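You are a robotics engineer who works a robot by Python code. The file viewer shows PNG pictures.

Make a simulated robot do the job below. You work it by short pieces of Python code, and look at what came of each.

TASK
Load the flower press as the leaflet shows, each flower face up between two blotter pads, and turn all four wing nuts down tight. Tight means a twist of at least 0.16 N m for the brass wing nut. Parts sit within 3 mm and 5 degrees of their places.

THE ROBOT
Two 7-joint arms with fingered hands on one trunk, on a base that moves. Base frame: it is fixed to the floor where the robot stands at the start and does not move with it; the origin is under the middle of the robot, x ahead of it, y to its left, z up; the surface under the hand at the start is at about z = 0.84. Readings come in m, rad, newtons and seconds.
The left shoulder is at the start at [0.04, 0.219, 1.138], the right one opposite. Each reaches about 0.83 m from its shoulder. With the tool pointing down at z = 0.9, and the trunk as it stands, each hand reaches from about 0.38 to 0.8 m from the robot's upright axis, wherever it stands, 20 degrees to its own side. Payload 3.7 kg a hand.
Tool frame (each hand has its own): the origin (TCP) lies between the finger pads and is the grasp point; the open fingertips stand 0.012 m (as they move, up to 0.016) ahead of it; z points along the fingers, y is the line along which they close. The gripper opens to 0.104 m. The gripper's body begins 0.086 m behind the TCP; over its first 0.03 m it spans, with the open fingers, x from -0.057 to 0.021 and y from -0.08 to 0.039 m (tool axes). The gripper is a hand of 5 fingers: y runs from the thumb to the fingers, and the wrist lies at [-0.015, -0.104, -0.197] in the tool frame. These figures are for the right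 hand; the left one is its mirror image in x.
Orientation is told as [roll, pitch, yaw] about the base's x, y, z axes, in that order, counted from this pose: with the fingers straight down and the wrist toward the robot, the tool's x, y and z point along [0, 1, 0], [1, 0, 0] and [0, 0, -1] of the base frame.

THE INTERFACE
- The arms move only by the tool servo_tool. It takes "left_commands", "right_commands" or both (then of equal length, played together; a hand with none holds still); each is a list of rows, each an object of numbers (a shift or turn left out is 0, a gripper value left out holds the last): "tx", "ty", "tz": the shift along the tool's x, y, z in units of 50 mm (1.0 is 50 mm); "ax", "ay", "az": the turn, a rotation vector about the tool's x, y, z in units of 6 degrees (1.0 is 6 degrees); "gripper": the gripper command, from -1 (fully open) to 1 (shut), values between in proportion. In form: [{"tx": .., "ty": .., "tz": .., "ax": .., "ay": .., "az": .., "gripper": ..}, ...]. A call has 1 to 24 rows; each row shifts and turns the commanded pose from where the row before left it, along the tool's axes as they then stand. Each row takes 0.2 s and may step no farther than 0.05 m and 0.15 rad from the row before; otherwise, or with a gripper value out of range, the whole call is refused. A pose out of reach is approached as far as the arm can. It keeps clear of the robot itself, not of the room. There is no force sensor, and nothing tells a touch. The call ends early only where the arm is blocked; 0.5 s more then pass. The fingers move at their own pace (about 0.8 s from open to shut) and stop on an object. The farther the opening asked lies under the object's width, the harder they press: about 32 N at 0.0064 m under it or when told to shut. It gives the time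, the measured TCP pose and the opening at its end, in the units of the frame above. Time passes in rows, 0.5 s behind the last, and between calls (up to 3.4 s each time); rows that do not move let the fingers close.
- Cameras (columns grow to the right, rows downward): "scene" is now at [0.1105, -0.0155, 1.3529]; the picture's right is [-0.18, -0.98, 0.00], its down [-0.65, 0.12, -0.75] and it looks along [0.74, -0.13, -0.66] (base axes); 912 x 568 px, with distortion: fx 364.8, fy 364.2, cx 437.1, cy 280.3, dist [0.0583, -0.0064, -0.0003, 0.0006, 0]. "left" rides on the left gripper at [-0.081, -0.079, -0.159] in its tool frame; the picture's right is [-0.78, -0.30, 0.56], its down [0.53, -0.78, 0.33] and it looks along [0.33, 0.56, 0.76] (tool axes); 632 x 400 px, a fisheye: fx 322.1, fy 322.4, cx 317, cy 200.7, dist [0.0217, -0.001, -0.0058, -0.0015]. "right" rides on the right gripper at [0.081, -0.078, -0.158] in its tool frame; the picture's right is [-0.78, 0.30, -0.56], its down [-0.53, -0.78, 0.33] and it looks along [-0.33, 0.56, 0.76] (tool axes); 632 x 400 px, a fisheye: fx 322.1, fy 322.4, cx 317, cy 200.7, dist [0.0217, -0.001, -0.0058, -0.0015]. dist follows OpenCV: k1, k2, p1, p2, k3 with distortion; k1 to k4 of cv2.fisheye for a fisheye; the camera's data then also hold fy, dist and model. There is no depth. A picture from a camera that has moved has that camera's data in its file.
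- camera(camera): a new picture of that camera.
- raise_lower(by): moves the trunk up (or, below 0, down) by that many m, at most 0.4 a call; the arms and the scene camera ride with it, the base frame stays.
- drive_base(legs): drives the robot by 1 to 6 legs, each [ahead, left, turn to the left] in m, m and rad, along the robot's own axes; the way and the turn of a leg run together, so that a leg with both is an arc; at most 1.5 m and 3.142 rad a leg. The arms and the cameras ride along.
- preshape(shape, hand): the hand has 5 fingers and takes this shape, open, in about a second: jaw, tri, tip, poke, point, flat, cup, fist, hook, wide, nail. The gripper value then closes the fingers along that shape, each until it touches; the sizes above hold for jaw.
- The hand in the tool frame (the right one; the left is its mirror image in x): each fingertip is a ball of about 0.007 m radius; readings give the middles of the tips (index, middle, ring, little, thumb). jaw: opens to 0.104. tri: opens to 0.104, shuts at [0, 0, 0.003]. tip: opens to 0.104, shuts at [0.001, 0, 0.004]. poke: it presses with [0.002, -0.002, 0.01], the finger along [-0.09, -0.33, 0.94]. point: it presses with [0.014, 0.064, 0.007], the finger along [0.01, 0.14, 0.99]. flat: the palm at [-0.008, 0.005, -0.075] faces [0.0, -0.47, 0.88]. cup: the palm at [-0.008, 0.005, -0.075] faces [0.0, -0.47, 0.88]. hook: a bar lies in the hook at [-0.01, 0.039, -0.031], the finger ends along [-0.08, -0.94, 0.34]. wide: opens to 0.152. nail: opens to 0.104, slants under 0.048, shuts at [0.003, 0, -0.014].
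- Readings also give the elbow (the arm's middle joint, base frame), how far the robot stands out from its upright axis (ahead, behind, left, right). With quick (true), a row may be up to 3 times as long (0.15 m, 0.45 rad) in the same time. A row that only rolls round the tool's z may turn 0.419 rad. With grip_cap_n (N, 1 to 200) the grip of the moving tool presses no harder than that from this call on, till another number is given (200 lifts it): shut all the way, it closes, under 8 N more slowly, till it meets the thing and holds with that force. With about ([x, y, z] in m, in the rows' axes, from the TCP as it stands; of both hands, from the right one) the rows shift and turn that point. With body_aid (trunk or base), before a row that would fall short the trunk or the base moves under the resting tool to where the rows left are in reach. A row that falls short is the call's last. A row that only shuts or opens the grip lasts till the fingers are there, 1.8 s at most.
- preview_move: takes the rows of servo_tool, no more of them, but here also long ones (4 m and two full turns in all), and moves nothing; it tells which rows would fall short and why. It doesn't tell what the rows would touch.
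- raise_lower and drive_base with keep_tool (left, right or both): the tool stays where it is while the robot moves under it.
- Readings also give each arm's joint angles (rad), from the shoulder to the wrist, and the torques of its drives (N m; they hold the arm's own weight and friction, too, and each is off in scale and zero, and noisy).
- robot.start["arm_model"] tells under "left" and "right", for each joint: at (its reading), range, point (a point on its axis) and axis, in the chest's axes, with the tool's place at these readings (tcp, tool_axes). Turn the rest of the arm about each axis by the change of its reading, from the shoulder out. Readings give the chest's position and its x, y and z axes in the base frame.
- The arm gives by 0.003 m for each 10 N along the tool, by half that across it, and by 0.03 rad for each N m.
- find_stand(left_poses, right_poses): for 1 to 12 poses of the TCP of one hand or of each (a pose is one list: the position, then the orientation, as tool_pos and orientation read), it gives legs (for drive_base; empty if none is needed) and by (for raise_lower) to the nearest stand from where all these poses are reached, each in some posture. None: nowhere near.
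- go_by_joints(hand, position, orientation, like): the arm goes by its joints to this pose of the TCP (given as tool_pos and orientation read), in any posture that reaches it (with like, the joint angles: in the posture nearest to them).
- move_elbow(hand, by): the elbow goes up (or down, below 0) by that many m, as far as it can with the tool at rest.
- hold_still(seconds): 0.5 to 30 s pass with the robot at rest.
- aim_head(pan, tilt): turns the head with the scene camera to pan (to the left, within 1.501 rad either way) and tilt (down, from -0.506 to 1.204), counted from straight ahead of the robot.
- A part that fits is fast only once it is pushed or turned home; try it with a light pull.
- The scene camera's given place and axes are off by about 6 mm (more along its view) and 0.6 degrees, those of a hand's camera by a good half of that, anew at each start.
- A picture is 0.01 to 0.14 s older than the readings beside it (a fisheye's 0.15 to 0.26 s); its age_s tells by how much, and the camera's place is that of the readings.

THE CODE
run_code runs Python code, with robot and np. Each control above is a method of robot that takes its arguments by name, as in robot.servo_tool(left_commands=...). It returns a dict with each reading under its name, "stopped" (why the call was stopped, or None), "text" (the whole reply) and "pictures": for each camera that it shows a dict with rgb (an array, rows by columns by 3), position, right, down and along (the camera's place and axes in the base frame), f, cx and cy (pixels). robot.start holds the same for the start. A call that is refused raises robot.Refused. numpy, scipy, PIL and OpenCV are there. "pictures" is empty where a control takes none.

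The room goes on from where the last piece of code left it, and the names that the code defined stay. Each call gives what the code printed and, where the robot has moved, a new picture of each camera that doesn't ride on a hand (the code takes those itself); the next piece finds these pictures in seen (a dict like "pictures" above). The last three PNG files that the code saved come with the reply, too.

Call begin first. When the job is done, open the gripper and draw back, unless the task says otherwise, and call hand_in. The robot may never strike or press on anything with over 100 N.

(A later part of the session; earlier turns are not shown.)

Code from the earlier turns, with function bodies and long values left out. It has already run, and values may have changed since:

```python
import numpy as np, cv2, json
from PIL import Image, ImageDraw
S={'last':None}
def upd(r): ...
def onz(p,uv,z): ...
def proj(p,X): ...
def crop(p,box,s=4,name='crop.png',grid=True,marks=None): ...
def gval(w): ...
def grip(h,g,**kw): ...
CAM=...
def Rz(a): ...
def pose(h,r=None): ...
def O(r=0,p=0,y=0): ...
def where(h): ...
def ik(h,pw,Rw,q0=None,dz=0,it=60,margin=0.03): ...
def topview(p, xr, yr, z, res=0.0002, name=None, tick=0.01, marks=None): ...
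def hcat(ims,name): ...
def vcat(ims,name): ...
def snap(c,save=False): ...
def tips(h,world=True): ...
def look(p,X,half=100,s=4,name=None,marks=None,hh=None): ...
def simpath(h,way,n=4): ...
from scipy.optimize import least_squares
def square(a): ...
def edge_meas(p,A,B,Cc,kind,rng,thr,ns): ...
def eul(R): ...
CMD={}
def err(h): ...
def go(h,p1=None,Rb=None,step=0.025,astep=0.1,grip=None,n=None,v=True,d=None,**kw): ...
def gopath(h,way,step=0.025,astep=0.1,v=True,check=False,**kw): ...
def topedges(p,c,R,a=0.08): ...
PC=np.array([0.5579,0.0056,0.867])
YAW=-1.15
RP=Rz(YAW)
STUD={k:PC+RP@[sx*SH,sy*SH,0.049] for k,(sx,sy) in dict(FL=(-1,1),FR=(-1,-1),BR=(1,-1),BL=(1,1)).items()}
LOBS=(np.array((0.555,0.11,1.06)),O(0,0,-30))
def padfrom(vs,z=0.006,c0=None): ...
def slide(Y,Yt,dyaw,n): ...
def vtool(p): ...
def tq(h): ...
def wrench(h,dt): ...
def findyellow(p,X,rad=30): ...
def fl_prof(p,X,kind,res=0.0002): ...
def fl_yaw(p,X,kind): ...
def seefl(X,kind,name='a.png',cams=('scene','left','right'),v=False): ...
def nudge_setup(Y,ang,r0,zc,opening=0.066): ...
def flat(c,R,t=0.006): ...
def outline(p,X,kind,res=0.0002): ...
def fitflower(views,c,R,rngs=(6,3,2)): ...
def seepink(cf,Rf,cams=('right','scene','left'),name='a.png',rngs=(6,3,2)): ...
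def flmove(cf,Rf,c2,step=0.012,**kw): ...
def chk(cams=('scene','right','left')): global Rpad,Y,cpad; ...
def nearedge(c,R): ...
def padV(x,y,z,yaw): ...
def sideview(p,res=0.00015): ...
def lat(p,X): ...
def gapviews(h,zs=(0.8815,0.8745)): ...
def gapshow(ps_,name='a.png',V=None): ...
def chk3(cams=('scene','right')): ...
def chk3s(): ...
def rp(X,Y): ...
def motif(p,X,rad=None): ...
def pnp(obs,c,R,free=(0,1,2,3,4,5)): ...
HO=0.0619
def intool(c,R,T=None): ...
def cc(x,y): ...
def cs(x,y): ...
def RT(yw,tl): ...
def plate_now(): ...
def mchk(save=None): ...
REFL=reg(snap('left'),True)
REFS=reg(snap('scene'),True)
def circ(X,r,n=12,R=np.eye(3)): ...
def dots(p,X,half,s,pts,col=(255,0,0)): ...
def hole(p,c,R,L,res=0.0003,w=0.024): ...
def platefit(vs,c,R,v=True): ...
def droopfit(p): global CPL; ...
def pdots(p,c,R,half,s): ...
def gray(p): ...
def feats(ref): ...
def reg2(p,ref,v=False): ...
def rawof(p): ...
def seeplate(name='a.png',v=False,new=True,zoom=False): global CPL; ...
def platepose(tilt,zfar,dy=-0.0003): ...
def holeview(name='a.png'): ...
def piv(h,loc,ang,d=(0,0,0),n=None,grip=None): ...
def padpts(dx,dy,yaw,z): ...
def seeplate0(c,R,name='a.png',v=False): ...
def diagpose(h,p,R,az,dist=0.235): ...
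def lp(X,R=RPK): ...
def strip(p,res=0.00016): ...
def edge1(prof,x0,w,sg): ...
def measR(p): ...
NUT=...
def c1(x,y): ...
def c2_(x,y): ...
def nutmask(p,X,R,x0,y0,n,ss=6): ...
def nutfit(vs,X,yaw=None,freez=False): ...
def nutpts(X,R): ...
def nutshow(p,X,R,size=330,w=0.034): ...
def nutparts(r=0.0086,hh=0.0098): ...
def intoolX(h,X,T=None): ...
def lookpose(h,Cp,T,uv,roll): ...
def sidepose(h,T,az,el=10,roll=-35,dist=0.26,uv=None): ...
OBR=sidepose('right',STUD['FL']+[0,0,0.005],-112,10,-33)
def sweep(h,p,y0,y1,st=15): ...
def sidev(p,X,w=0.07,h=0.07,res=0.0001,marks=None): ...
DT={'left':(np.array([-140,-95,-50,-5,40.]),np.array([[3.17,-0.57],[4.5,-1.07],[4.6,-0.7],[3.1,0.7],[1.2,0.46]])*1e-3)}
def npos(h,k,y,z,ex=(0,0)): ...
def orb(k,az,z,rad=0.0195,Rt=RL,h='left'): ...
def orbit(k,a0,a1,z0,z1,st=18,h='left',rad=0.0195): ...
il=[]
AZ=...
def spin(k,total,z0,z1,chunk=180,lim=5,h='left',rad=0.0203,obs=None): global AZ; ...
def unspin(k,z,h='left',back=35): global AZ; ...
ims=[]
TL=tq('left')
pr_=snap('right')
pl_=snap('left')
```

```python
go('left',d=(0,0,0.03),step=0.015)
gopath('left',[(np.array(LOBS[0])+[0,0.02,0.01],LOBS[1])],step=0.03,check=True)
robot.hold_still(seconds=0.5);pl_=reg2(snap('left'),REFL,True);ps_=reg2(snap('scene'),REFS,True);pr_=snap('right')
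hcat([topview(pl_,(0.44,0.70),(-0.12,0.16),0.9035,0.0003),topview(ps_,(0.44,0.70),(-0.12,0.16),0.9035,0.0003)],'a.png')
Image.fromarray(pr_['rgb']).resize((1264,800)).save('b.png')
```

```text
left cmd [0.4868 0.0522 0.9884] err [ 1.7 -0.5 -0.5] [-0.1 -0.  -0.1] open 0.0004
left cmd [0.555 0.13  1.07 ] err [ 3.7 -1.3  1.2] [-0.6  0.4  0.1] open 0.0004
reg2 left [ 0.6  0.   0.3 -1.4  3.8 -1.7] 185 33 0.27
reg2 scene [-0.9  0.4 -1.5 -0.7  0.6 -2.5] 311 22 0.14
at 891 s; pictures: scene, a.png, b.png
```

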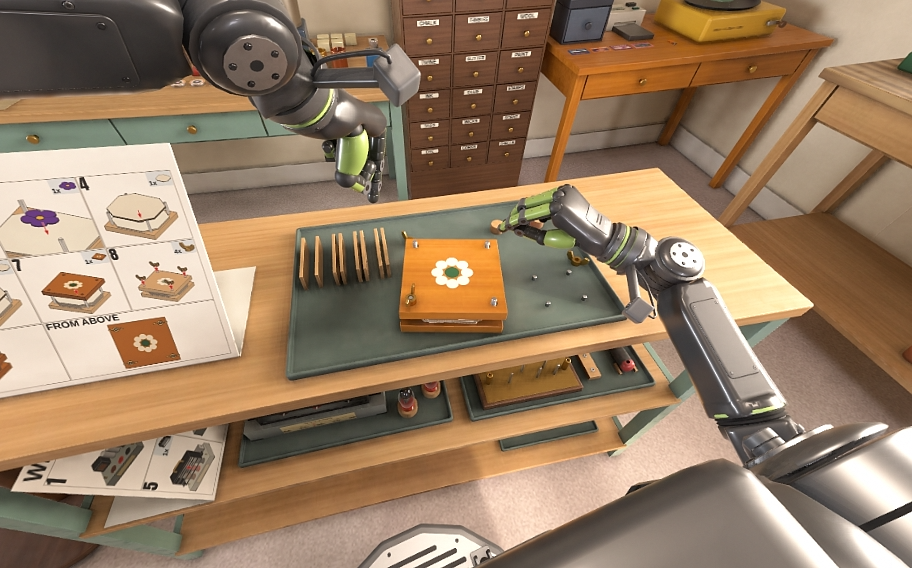

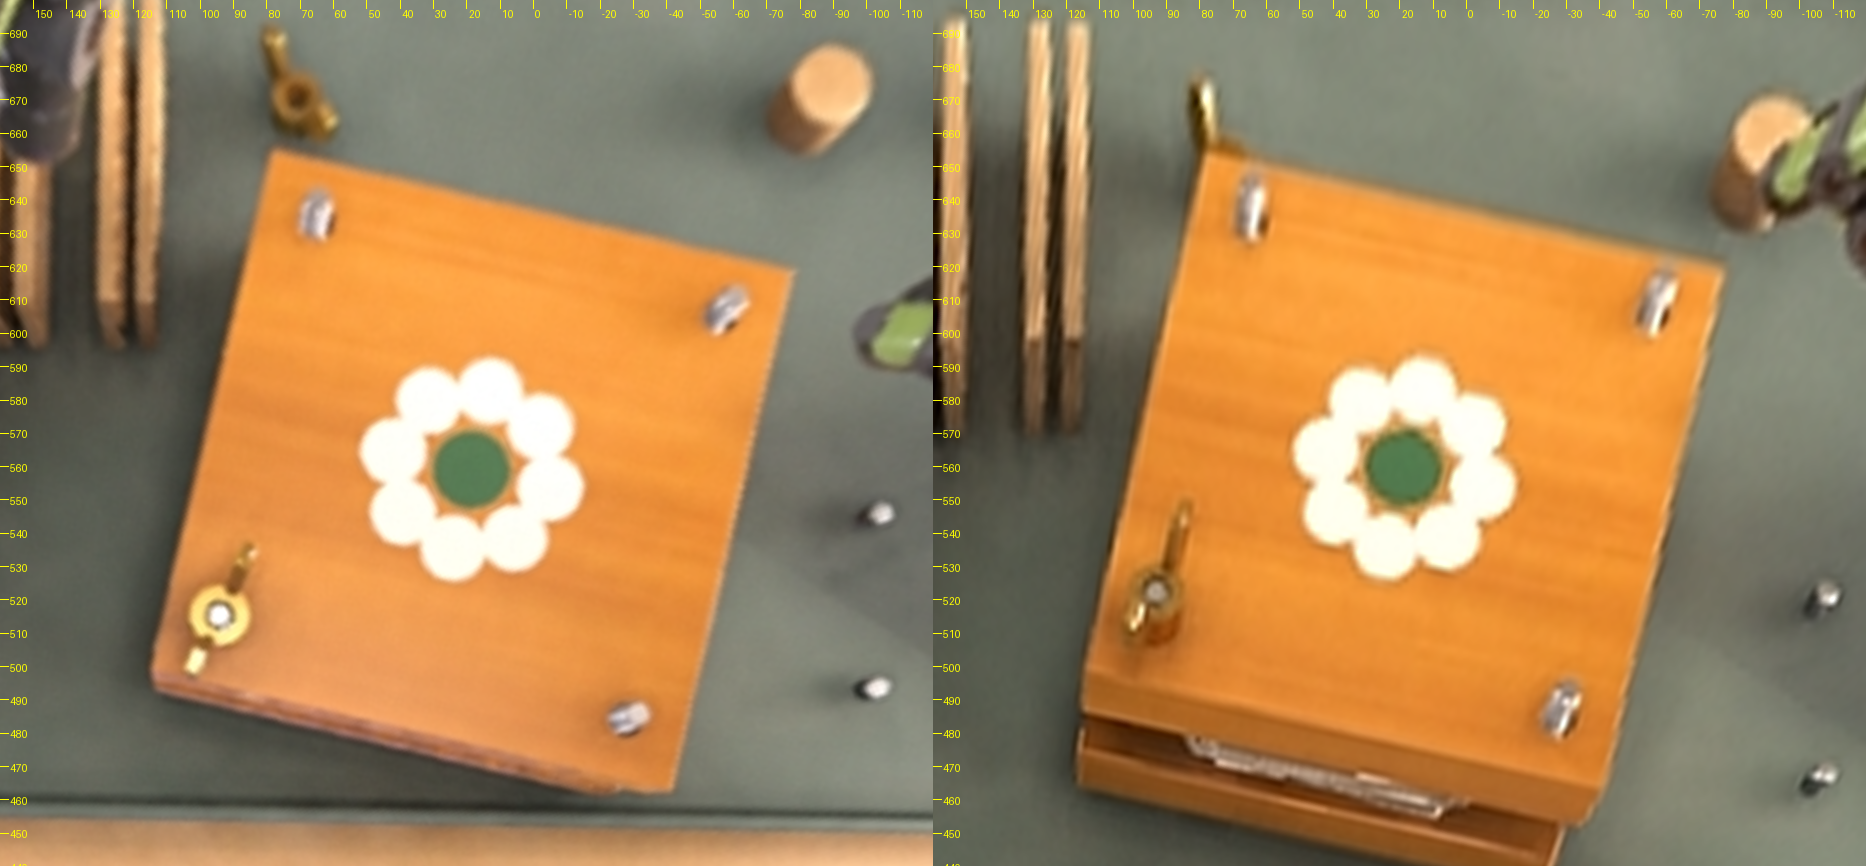

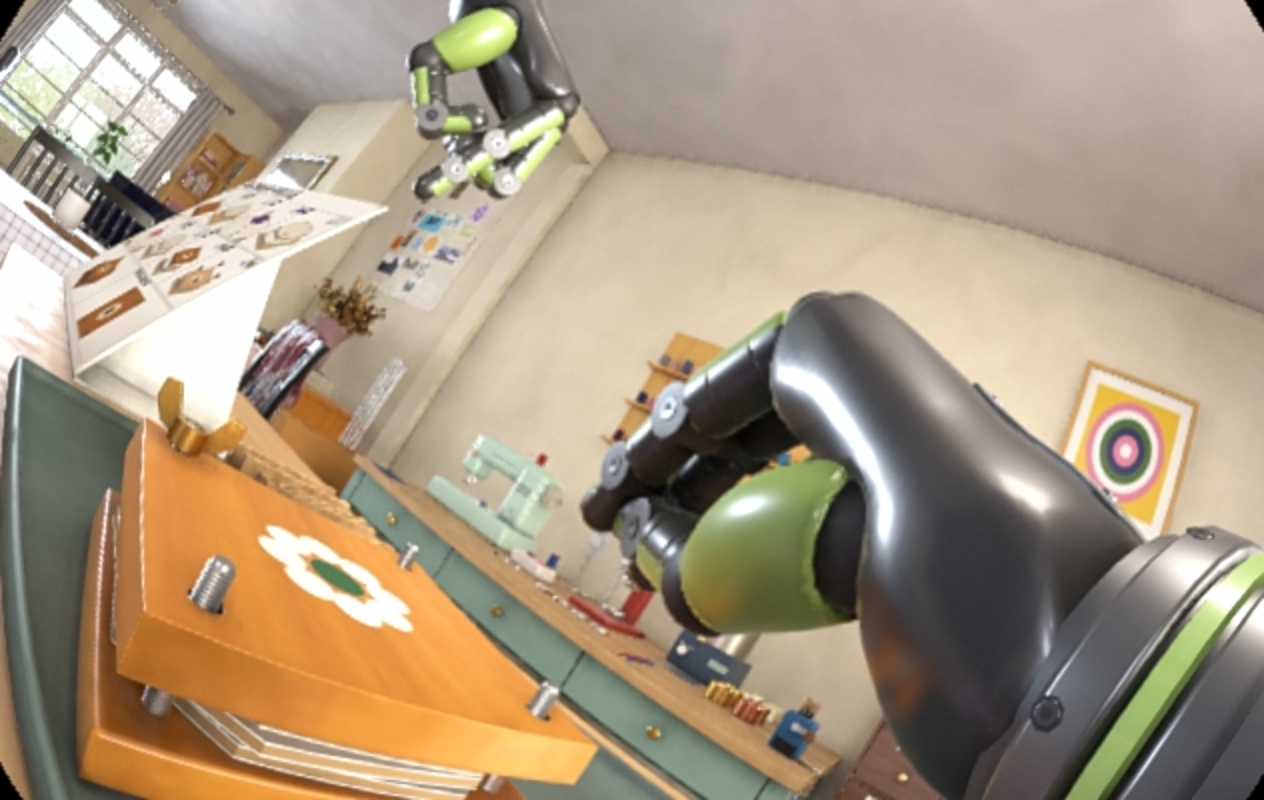

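```python
PC0=PC.copy();YAW0=YAW;STUD0={k:v.copy() for k,v in STUD.items()}
src='''
ZT=0.9037;POFF=np.array([0,-0.001,0])
def setpress(c,yaw):
    global PC,YAW,RP
    YAW=float(yaw);RP=Rz(YAW);PC=np.r_[c[:2],0.867]
    for k,(a,b) in dict(FL=(-1,1),FR=(-1,-1),BR=(1,-1),BL=(1,1)).items(): STUD[k]=PC+RP@np.array([a*HO,b*HO,0.0493])
def pressfit(vs,rngs=(5,3,2),upd_=True,v=True):
    c=np.r_[(PC+RP@POFF)[:2],ZT];R=RP.copy()
    for rng in rngs:
        E=[];M=[];Vx=c+square(0.08)@R.T
        for p in vs:
            for i in topedges(p,c,R,0.082):
                for s,u,n in edge_meas(p,Vx[i],Vx[(i+1)%4],c,'orange',rng,45,18): E.append((p,square(0.08)[i]*(1-s)+square(0.08)[(i+1)%4]*s,u,n))
            try: u=motif(p,c)
            except Exception: u=None
            if u is not None and np.linalg.norm(u-proj(p,c))<rng+2: M.append((p,u))
        if len(E)<8: print('pressfit: too few edges',len(E));return None
        def un(x): return c+[x[0],x[1],0],Rz(np.degrees(x[2]*10))@R
        def res(x):
            c2,R2=un(x);o=[x/0.02]
            for p in vs:
                e=[q for q in E if q[0] is p]
                if e: o.append(((proj(p,c2+np.array([q[1] for q in e])@R2.T).reshape(-1,2)-np.array([q[2] for q in e]))*np.array([q[3] for q in e])).sum(1))
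            for p,u in M: o.append((proj(p,c2)-u)*2)
            return np.concatenate(o)
        sol=least_squares(res,np.zeros(3),loss='cauchy',f_scale=0.5,x_scale=1e-3);c,R=un(sol.x)
    yaw=eul(R)[2];cb=c-R@POFF
    if v: print('press',((cb-PC0)[:2]*1000).round(1),'dyaw',round(yaw-YAW0,2),'n',len(E),len(M),'res',np.median(np.abs(sol.fun)).round(2))
    if upd_: setpress(cb,yaw)
    return cb,yaw
'''
exec(src);open('lib.py','a').write(src)
setpress(np.array([0.559,0.0197]),-13)
for vs in ([pl_],[ps_],[pl_,ps_]): pressfit(vs)
print(STUD)
hcat([dots(pl_,PC+[0,0,0.04],120,3.5,np.concatenate([circ(X,0.0035,8) for X in STUD.values()]+[np.r_[PC[:2],ZT]+RP@POFF+square(0.08)@RP.T]),(0,0,255)),sidev(pr_,STUD['FL'],0.06,0.05,0.00008)],'a.png')
def rng_(h,p,y0):
    out=[]
    for sg in (1,-1):
        q=ik(h,p,O(0,0,y0),it=200)[0];y=y0
        while abs(y-y0)<200:
            q2,e,P=ik(h,p,O(0,0,y+5*sg),q0=q,it=60)
            if e>5e-4: break
            q=q2;y+=5*sg
        out.append(y)
    return out
for k in STUD: print(k,'left',rng_('left',np.r_[STUD[k][:2],0.92],-50),'right',rng_('right',np.r_[STUD[k][:2],0.92],40))
```

```text
press [ 1.3 14. ] dyaw -12.0 n 54 1 res 0.06
press [ 1.1 14. ] dyaw -11.91 n 54 1 res 0.1
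press [ 1.2 14. ] dyaw -11.97 n 108 2 res 0.1
{'FL': array([0.5129, 0.094 , 0.9163]), 'FR': array([ 0.4848, -0.0266,  0.9163]), 'BR': array([ 0.6054, -0.0547,  0.9163]), 'BL': array([0.6335, 0.0659, 0.9163])}
FL left [70, -170] right [240, -105]
FR left [0, -130] right [190, -70]
BR left [-40, -60] right [205, -135]
BL left [30, -95] right [170, -140]
at 891 s; pictures: a.png
```

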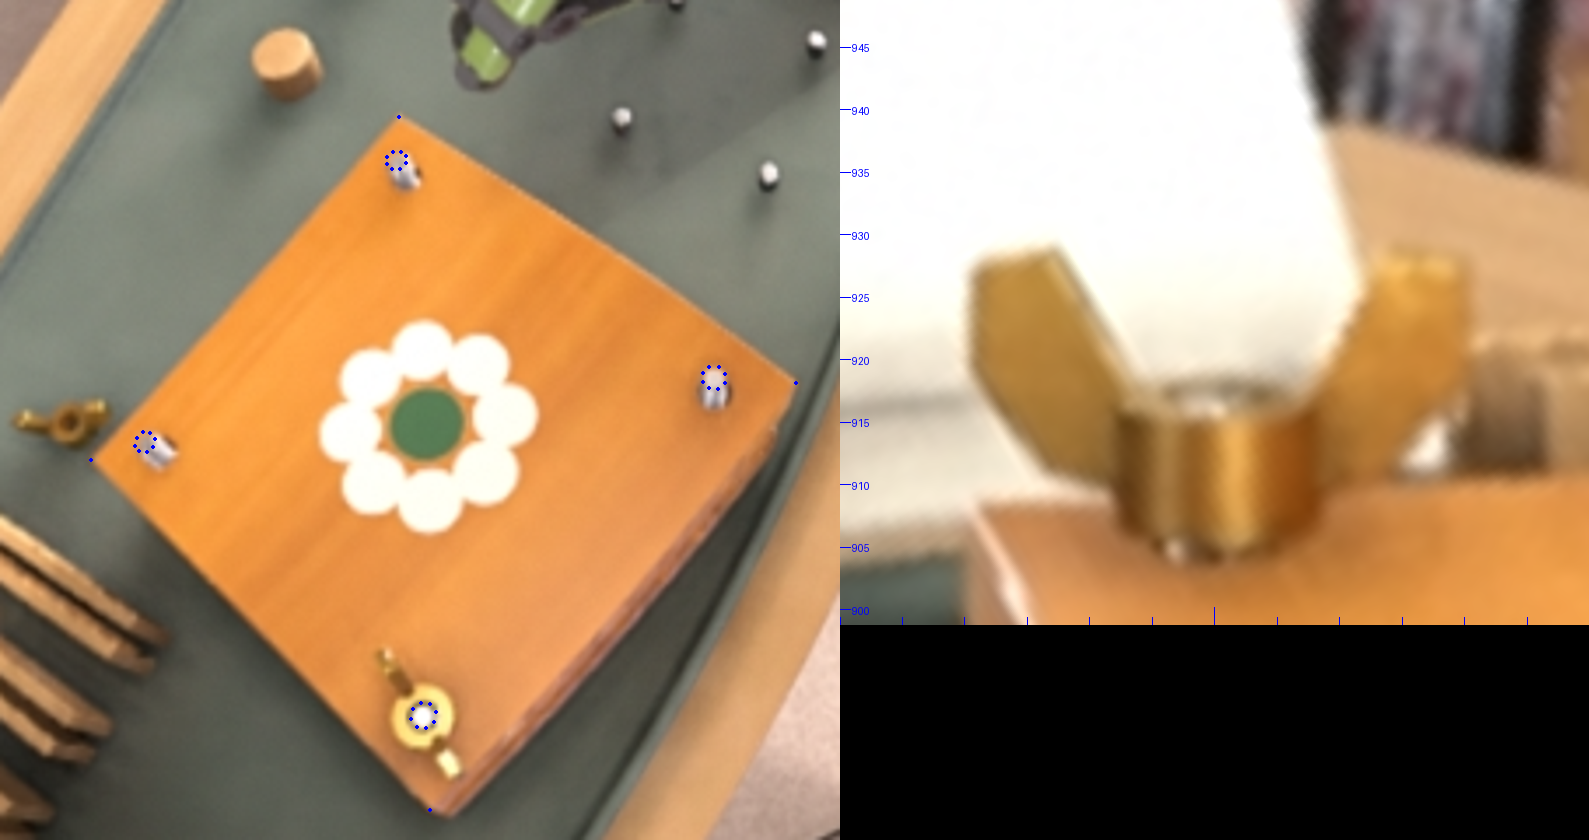

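```python
OBL=sidepose('left',STUD['BL']+[0,0,0.005],150,10,33,0.27);print(OBL[0],OBL[0]+OBL[1]@CAM['left'][0])
W_=[(OBL[0]+[-0.02,0.0,0.08],OBL[1]),OBL];simpath('left',W_)
gopath('left',W_,step=0.03,astep=0.13,check=True)
W_=[(OBR[0]+[0.02,-0.02,0.05],OBR[1]),((0.62,-0.06,1.01),O(0,0,50)),((0.67,0.0,0.99),O(0,0,-5)),((0.703,0.067,0.97),O(0,0,-61.6))]
simpath('right',W_)
gopath('right',W_,step=0.03,astep=0.13,check=True);where('right')
grip('right',gval(0.024),grip_cap_n=7)
go('right',(0.703,0.065,0.915),step=0.015)
robot.hold_still(seconds=0.5);pr_=snap('right');pl_=snap('left')
X,yw=nutfit([pr_],np.r_[NUT['B'][:2],0.849],33);print(X,yw,intoolX('right',X))
vcat([hcat([nutshow(pr_,X,Rz(yw),500,0.05),sidev(pl_,STUD['BL'],0.07,0.05,0.0001)],None),hcat([Image.fromarray(pl_['rgb']),Image.fromarray(pr_['rgb'])],None)],'a.png')
```

```text
[0.5963 0.225  0.9775] [0.4032 0.1988 0.9682]
[0.5763 0.225  1.0575] z [ 0.88 -0.25 -0.41] [ 1.68  0.61 -2.05  2.23 -0.54 -1.33  2.  ] err 0.0000 elbow [0.33 0.57 1.16] wrist [0.37 0.3  1.04]
[0.5963 0.225  0.9775] z [ 0.88 -0.25 -0.41] [ 1.5   0.54 -2.12  2.04 -0.74 -1.33  2.12] err 0.0000 elbow [0.34 0.56 1.11] wrist [0.39 0.3  0.96]
left cmd [0.5963 0.225  0.9775] err [-0.4 -2.1  1.5] [-0.3 -0.   0.2] open 0.0004
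[ 0.589  -0.0916  1.0247] z [ 0.54  0.73 -0.41] [ 0.02  0.75  0.34  1.78  2.29 -0.9  -1.25] err 0.0000 elbow [ 0.2  -0.28  0.91] wrist [ 0.47 -0.28  1.01]
[ 0.62 -0.06  1.01] z [ 0.  0. -1.] [ 1.13  1.   -0.71  1.69  1.49 -1.43 -0.18] err 0.0000 elbow [ 0.35 -0.3   1.07] wrist [ 0.56 -0.15  1.21]
[0.67 0.   0.99] z [ 0.  0. -1.] [ 1.25  0.72 -0.94  1.73  0.8  -1.67  0.95] err 0.0001 elbow [ 0.41 -0.22  1.07] wrist [ 0.56 -0.01  1.19]
[0.703 0.067 0.97 ] z [ 0.  0. -1.] [ 1.53  0.25 -1.38  1.1   0.84 -1.97  1.88] err 0.0000 elbow [ 0.46 -0.08  1.13] wrist [0.64 0.15 1.17]
right cmd [0.703 0.067 0.97 ] err [3.3 2.5 1.2] [ 0.2  0.6 -0.4] open 0.0
right [0.7063 0.0695 0.9712] [ -0.5   0.5 -62. ] open 0.0 q [1.485, 0.23, -1.278, 1.089, 0.742, -2.018, 1.838]
right open 0.025
right cmd [0.703 0.065 0.915] err [ 0.8  2.7 -0.9] [ 0.2  0.6 -0.3] open 0.0249
[0.7029 0.0659 0.849 ] 35.26192281983536 [-1.2  1.7 65.1]
at 904 s; pictures: scene, a.png
```

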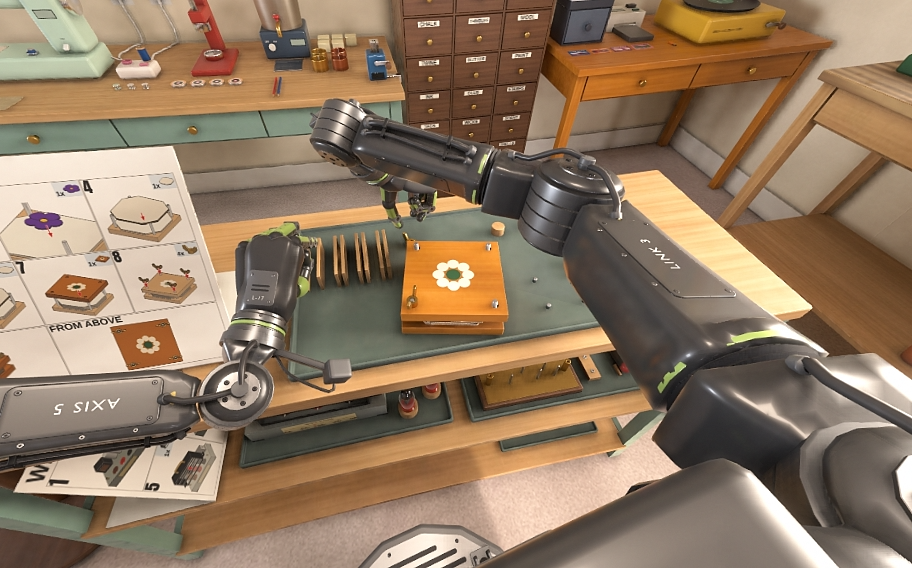

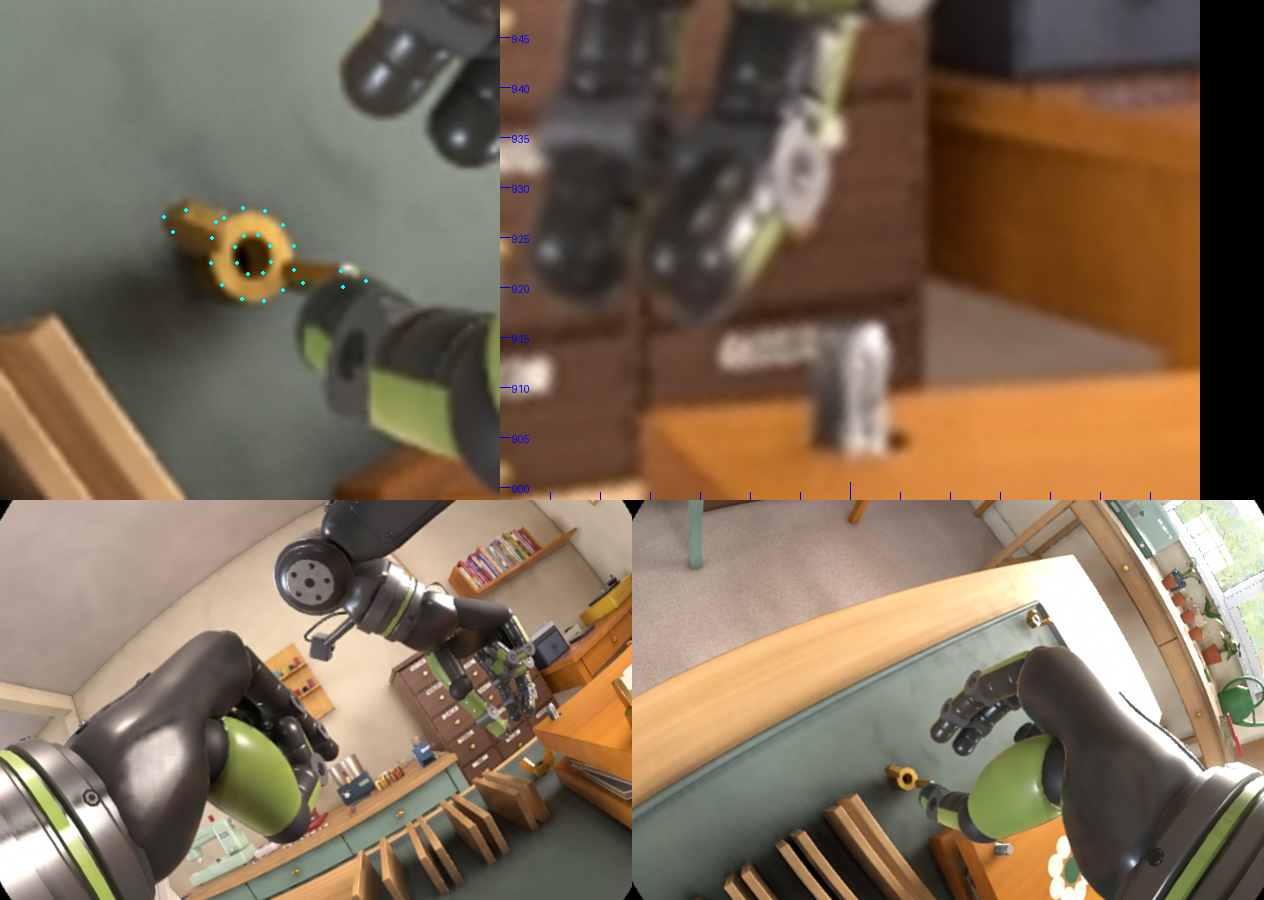

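```python
def descend_nut(h,X,yw,aim=(-0.0006,0.001)):
    R_=CMD[h][1];d=intoolX(h,X)*1e-3
    go(h,d=R_@np.array([d[0]-aim[0],d[1]-aim[1],0])*[1,1,0]+[0,0,0.878-CMD[h][0][2]],step=0.008)
    robot.hold_still(seconds=0.5);p=snap(h);X2,y2=nutfit([p],X,yw);print('nut',X2,round(y2,1),intoolX(h,X2))
    return p,X2,y2
def feelfloor(h,z0=0.864,zmin=0.857):
    T=tq(h);go(h,np.r_[CMD[h][0][:2],z0+0.003],step=0.004,v=False);F=wrench(h,tq(h)-T);print(pose(h)[0],F.round(1))
    if F[2]>2.5: print('early contact');return False
    T=tq(h)
    for z in np.arange(z0,zmin-1e-6,-0.001):
        go(h,np.r_[CMD[h][0][:2],z],step=0.002,v=False);F=wrench(h,tq(h)-T);print(round(z,4),pose(h)[0],F.round(1))
        if F[2]>2.0: return True
    return False
p,X2,y2=descend_nut('right',X,yw)
ims=[nutshow(p,X2,Rz(y2),600,0.05)]
if np.abs(intoolX('right',X2)[:2]-[-0.6,1]).max()<2.6:
    ok=feelfloor('right')
    robot.hold_still(seconds=0.5);p=snap('right');ims+=[nutshow(p,X2,Rz(y2),600,0.05),look(snap('left'),X2+[0,0,0.03],75,4)]
hcat(ims,'a.png')
```

```text
right cmd [0.7028 0.0641 0.878 ] err [2.3 2.3 0.1] [ 0.2  0.7 -0.2] open 0.0249
nut [0.7015 0.0673 0.849 ] 34.0 [-2.6 -2.2 29.1]
at 906 s; pictures: scene, a.png
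```

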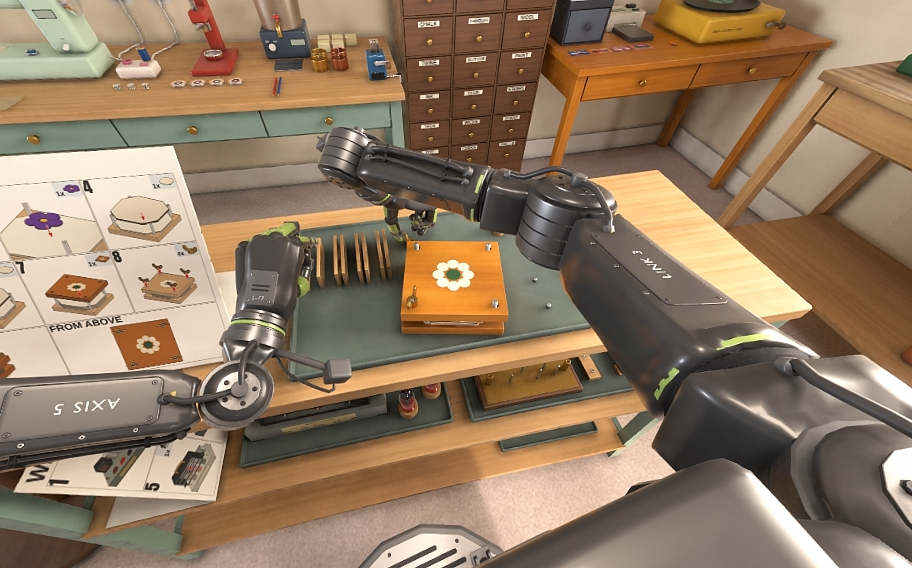

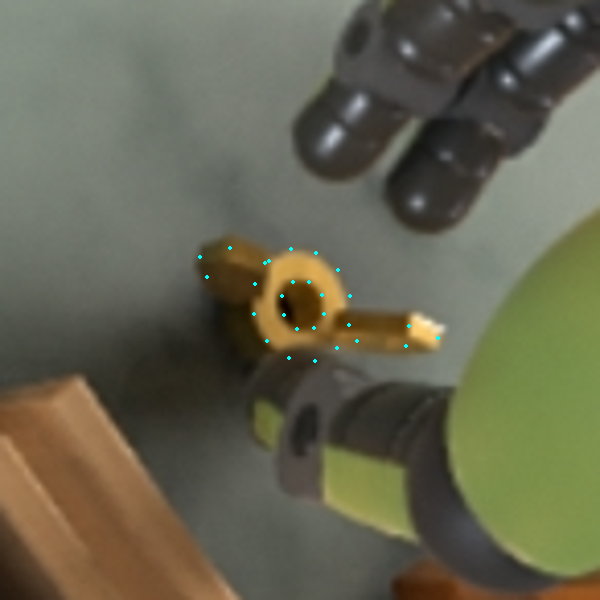

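```python
p,X2,y2=descend_nut('right',X2,y2,aim=(-0.0013,0.0005))
ok=feelfloor('right')
robot.hold_still(seconds=0.5);p=snap('right');X3,y3=nutfit([p],X2,y2);print(X3,y3,intoolX('right',X3))
hcat([nutshow(p,X3,Rz(y3),600,0.05),look(snap('left'),X2+[0,0,0.03],75,4)],'a.png')
```

```text
right cmd [0.7004 0.0659 0.878 ] err [ 2.8  3.1 -1.9] [ 0.3  0.6 -0.2] open 0.0249
nut [0.6997 0.0671 0.849 ] 34.7 [-3.7  0.2 27.1]
[0.7025 0.0681 0.8668] [-0.4  0.   0.3]
0.864 [0.7026 0.0684 0.8655] [-0.2 -0.1  0.3]
0.863 [0.7007 0.0682 0.8638] [ 0.5 -0.1 -0.6]
0.862 [0.7026 0.0689 0.8617] [-0.  -0.   0.4]
0.861 [0.7026 0.0688 0.8617] [-0.1 -0.1  0.4]
0.86 [0.7014 0.0687 0.8597] [ 0.  -0.3 -0.2]
0.859 [0.7007 0.0666 0.8608] [0.9 0.5 2. ]
0.858 [0.7007 0.0666 0.8607] [ 0.9 -1.   2.2]
[0.7017 0.066  0.849 ] 33.3376994463851 [ 0.6  1.1 11.7]
at 912 s; pictures: scene, a.png
```

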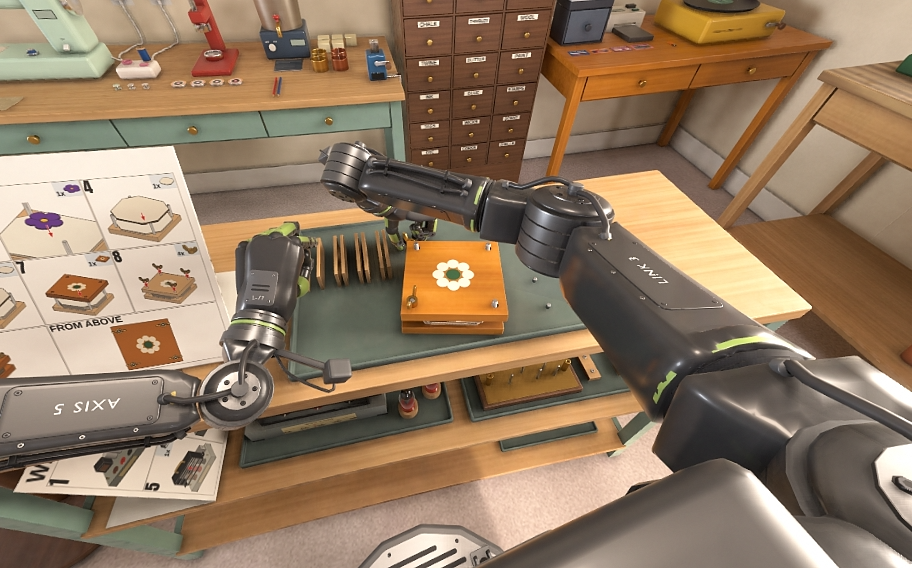

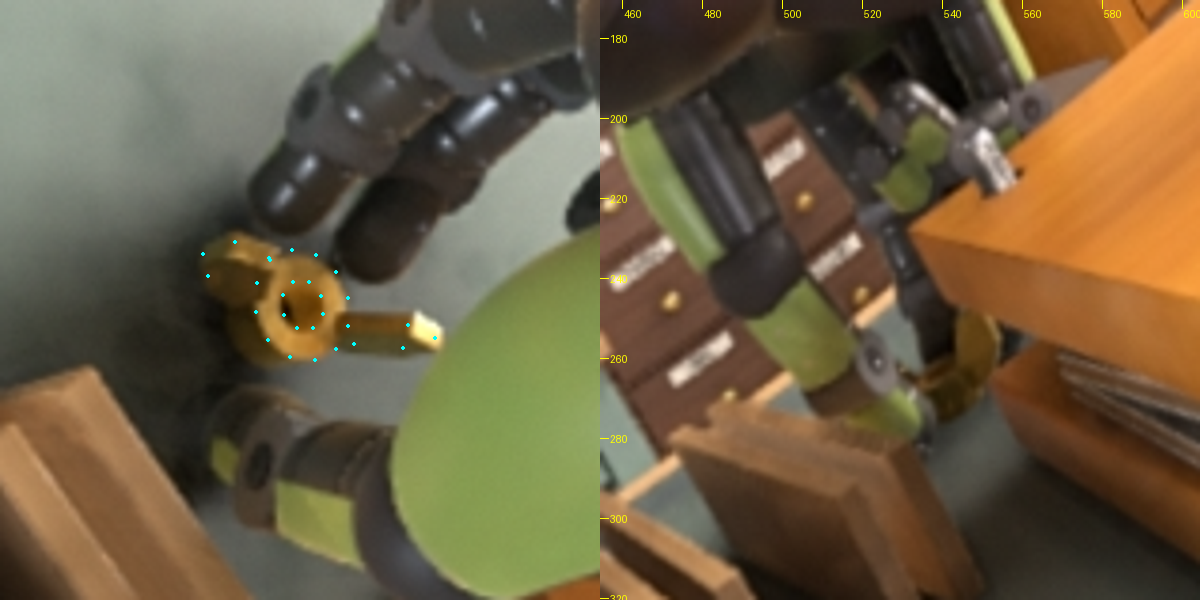

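```python
go('right',np.r_[CMD['right'][0][:2],0.8607],n=1)
grip('right',1,grip_cap_n=7)
robot.hold_still(seconds=0.5);p0_=snap('right');print(tips('right',False)[[0,1,4]])
go('right',d=(0,0,0.012),step=0.004)
robot.hold_still(seconds=0.5);p1_=snap('right');print(tips('right',False)[[0,1,4]])
hcat([crop(q,(260,200,370,310),5.5,None) for q in (p,p0_,p1_)],'a.png')
```

```text
right cmd [0.7004 0.0659 0.8607] err [0.3 1.3 0.4] [ 0.2  0.6 -0.3] open 0.0248
right open 0.0084
[[ 0.0088  0.0097  0.0035]
 [-0.0087  0.0113  0.0036]
 [ 0.0004 -0.0135  0.0028]]
right cmd [0.7004 0.0659 0.8727] err [-0.3  1.7  1.9] [ 0.2  0.8 -0.3] open 0.0076
[[ 0.009   0.0101  0.0046]
 [-0.0087  0.0113  0.0036]
 [-0.0014 -0.0123  0.003 ]]
at 916 s; pictures: scene, a.png
```

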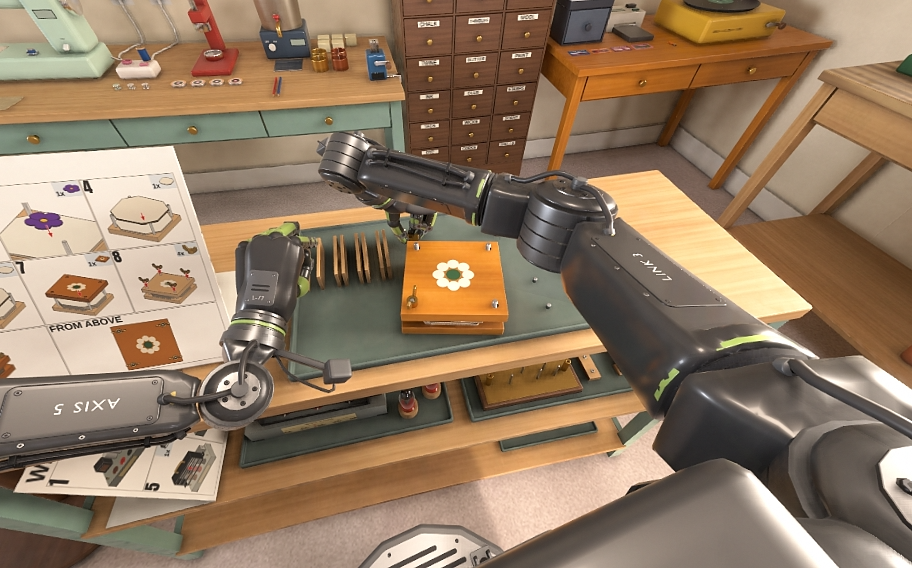

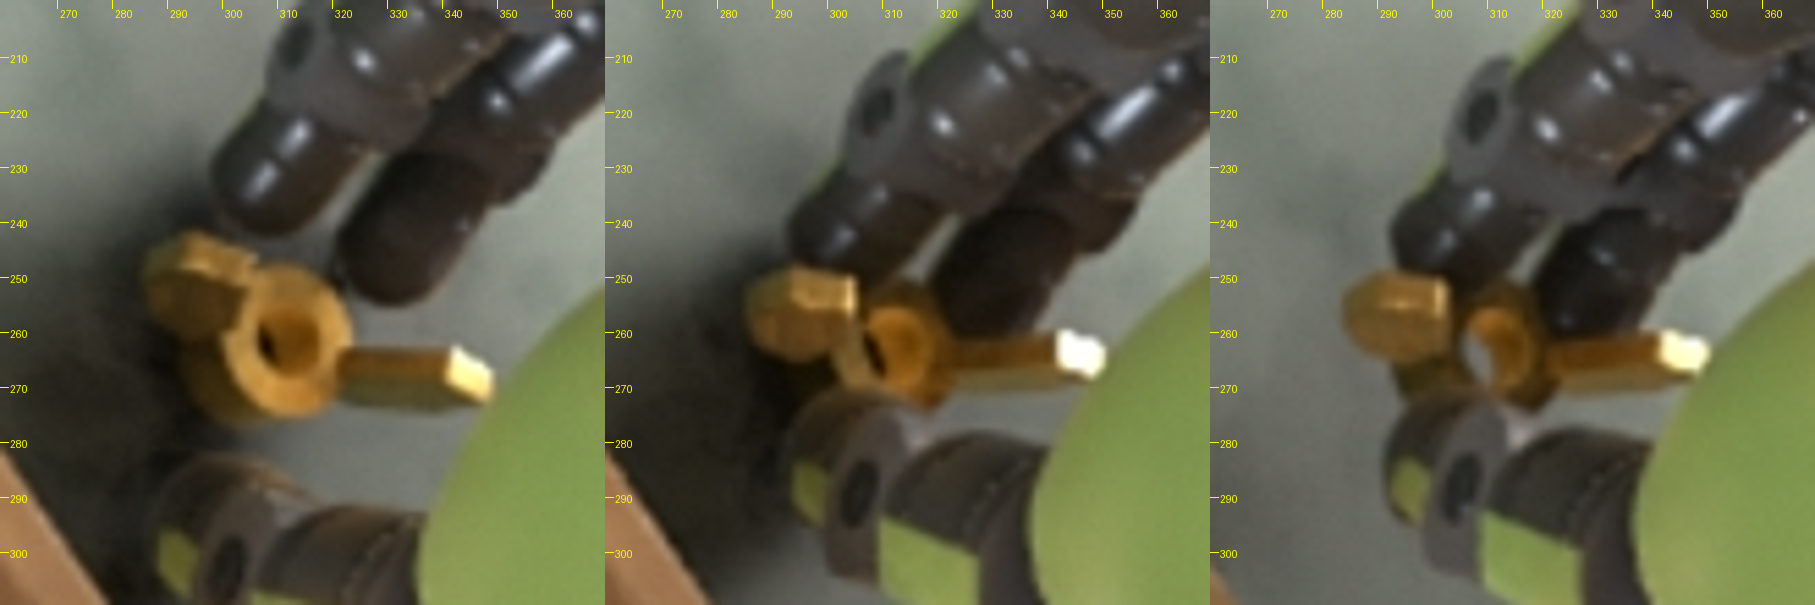

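```python
go('right',np.r_[CMD['right'][0][:2],0.955],step=0.012)
pB=np.r_[STUD['BL'][:2]-[0.001,0.0025],0.946]
go('right',pB,O(0,0,-50),step=0.015)
print(sweep('right',pB,-50,130))
CALV=[]
for y in (-50,-5,40,85,130):
    gopath('right',[(pB,O(0,0,y))],astep=0.14,v=False,check=True);robot.hold_still(seconds=0.5)
    CALV.append((y,snap('right'),snap('left')));print(y,err('right'),np.round(S['last']['right_joint angles'],1))
vcat([hcat([sidev(c_[2],STUD['BL']+[0,0,0.005],0.05,0.055,0.000135) for c_ in CALV],None),hcat([crop(c_[1],(268,240,330,295),6,None) for c_ in CALV],None)],'a.png')
```

```text
right cmd [0.7004 0.0659 0.955 ] err [2.1 1.4 1. ] [ 0.3  0.8 -0.3] open 0.0077
right cmd [0.6325 0.0634 0.946 ] err [2.6 4.2 0.7] [ 0.1  0.6 -0.6] open 0.0077
every row is in reach
-50 (array([2.1, 2.9, 1.6]), array([ 0.1,  0.6, -0.6])) [ 1.7  0.4 -1.7  1.6  1.1 -1.9  2.1]
-5 (array([ 2.7,  3.4, -1.1]), array([ 0.1,  0.5, -0.3])) [ 1.7  0.7 -1.7  1.8  1.  -1.4  1.4]
40 (array([0.9, 2.2, 2. ]), array([ 0.2,  0.3, -0.3])) [ 1.7  0.9 -1.7  1.8  1.4 -0.9  0.4]
85 (array([1.6, 1.5, 0.7]), array([ 0.4,  0.5, -0.5])) [ 1.5  0.8 -1.5  1.4  2.  -1.1 -0.8]
130 (array([2.1, 1.5, 0.9]), array([ 0.3,  0.7, -0.6])) [ 1.5  0.5 -1.4  0.9  2.1 -1.7 -1.6]
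at 929 s; pictures: scene, a.png
```

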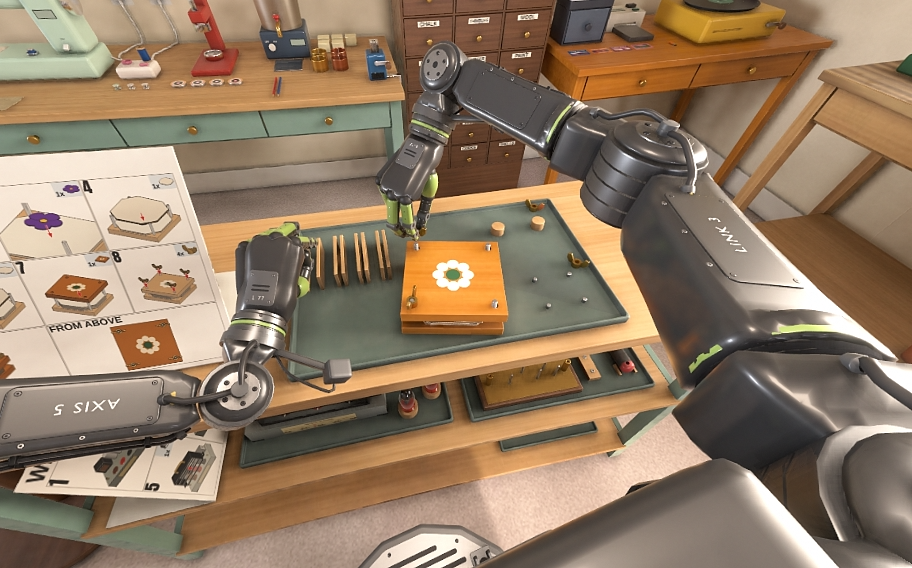

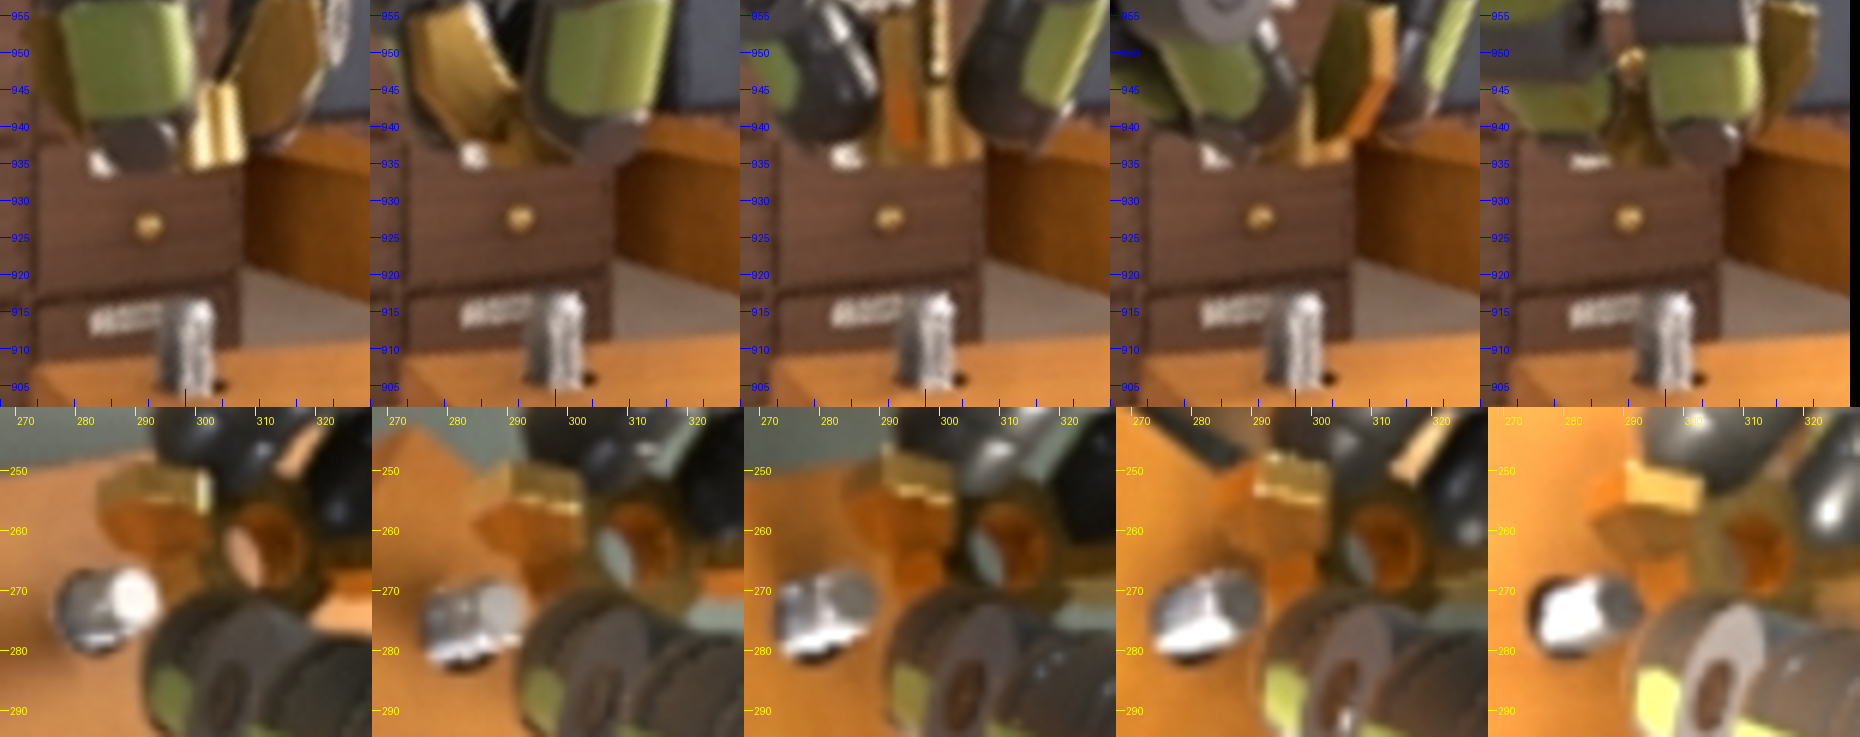

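```python
U=[(290.0,271.3),(289.2,272.8),(285.2,271.2),(287.7,271.2),(289.2,272.2)]
D_=[]
for (y,pr,pl),u in zip(CALV,U):
    d=(onz(pr,(311.7,262.2),0.9443)-onz(pr,u,0.9163))[:2]*1000;D_.append(d)
    print(y,d.round(2),'right',(d@[-0.5,-0.866]).round(2))
D_=np.array(D_)*1e-3+(STUD['BL'][:2]-pB[:2]);print(D_*1000)
```

```text
-50 [ 1.63 -0.02] right -0.8
-5 [2.35 0.66] right -1.74
40 [ 3.49 -0.35] right -1.44
85 [0.95 1.24] right -1.55
130 [-1.13  0.87] right -0.18
[[ 2.6254  2.4846]
 [ 3.3482  3.1577]
 [ 4.4867  2.1472]
 [ 1.9496  3.7442]
 [-0.1347  3.368 ]]
at 929 s; pictures: none, as the robot has not moved
```

```python
Y5=np.array([-50,-5,40,85,130.])
Dc=np.array([d+(O(0,0,y)@np.array([-0.0007,-0.0008,0]))[:2] for d,y in zip(D_,Y5)]);print(Dc*1000)
DT['right']=(Y5,0.6*Dc+0.4*Dc.mean(0))
def seat(h,k,y,zs,obs,lim=1.8):
    global TL
    robot.hold_still(seconds=0.5);upd(robot.hold_still(seconds=0.5));TL=tq(h);ims=[]
    for z in zs:
        go(h,npos(h,k,y,z),step=0.001,v=False);F=wrench(h,tq(h)-TL);upd(robot.hold_still(seconds=0.5));F=(F+wrench(h,tq(h)-TL))/2
        print(round(z,4),err(h)[0],F.round(1));ims.append(sidev(snap(obs),STUD[k],0.05,0.05,0.00014))
        if F[2]>lim: break
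    return ims
go('right',npos('right','BL',130,0.933),step=0.004)
ims=seat('right','BL',130,(0.9295,0.927,0.925,0.9235,0.9225,0.9215,0.9205),'left')
vcat([hcat(ims[:5],None),hcat(ims[5:]+[crop(snap('right'),(268,240,330,295),6,None)],None)],'a.png')
```

```text
[[1.575  2.6475]
 [2.4903 2.5301]
 [4.3238 1.0968]
 [2.5773 2.8863]
 [0.9158 3.2051]]
right cmd [0.632  0.0629 0.933 ] err [1.7 2.  2.4] [-0.1  0.4 -0.5] open 0.0052
0.9295 [1.  4.5 0.6] [-0.1  0.4 -0.2]
0.927 [2.7 2.9 0.8] [-0.1  0.3 -0.2]
0.925 [1.8 2.2 0.9] [0.1 0.3 0.1]
0.9235 [0.6 1.7 1.3] [ 0.8  0.3 -0.4]
0.9225 [1.6 1.5 1.8] [ 1.2 -0.1  0.3]
0.9215 [1.6 1.5 1.1] [ 0.8 -0.3  0.5]
0.9205 [1.9 1.5 1.9] [ 0.9 -0.6  3.1]
at 940 s; pictures: scene, a.png
```

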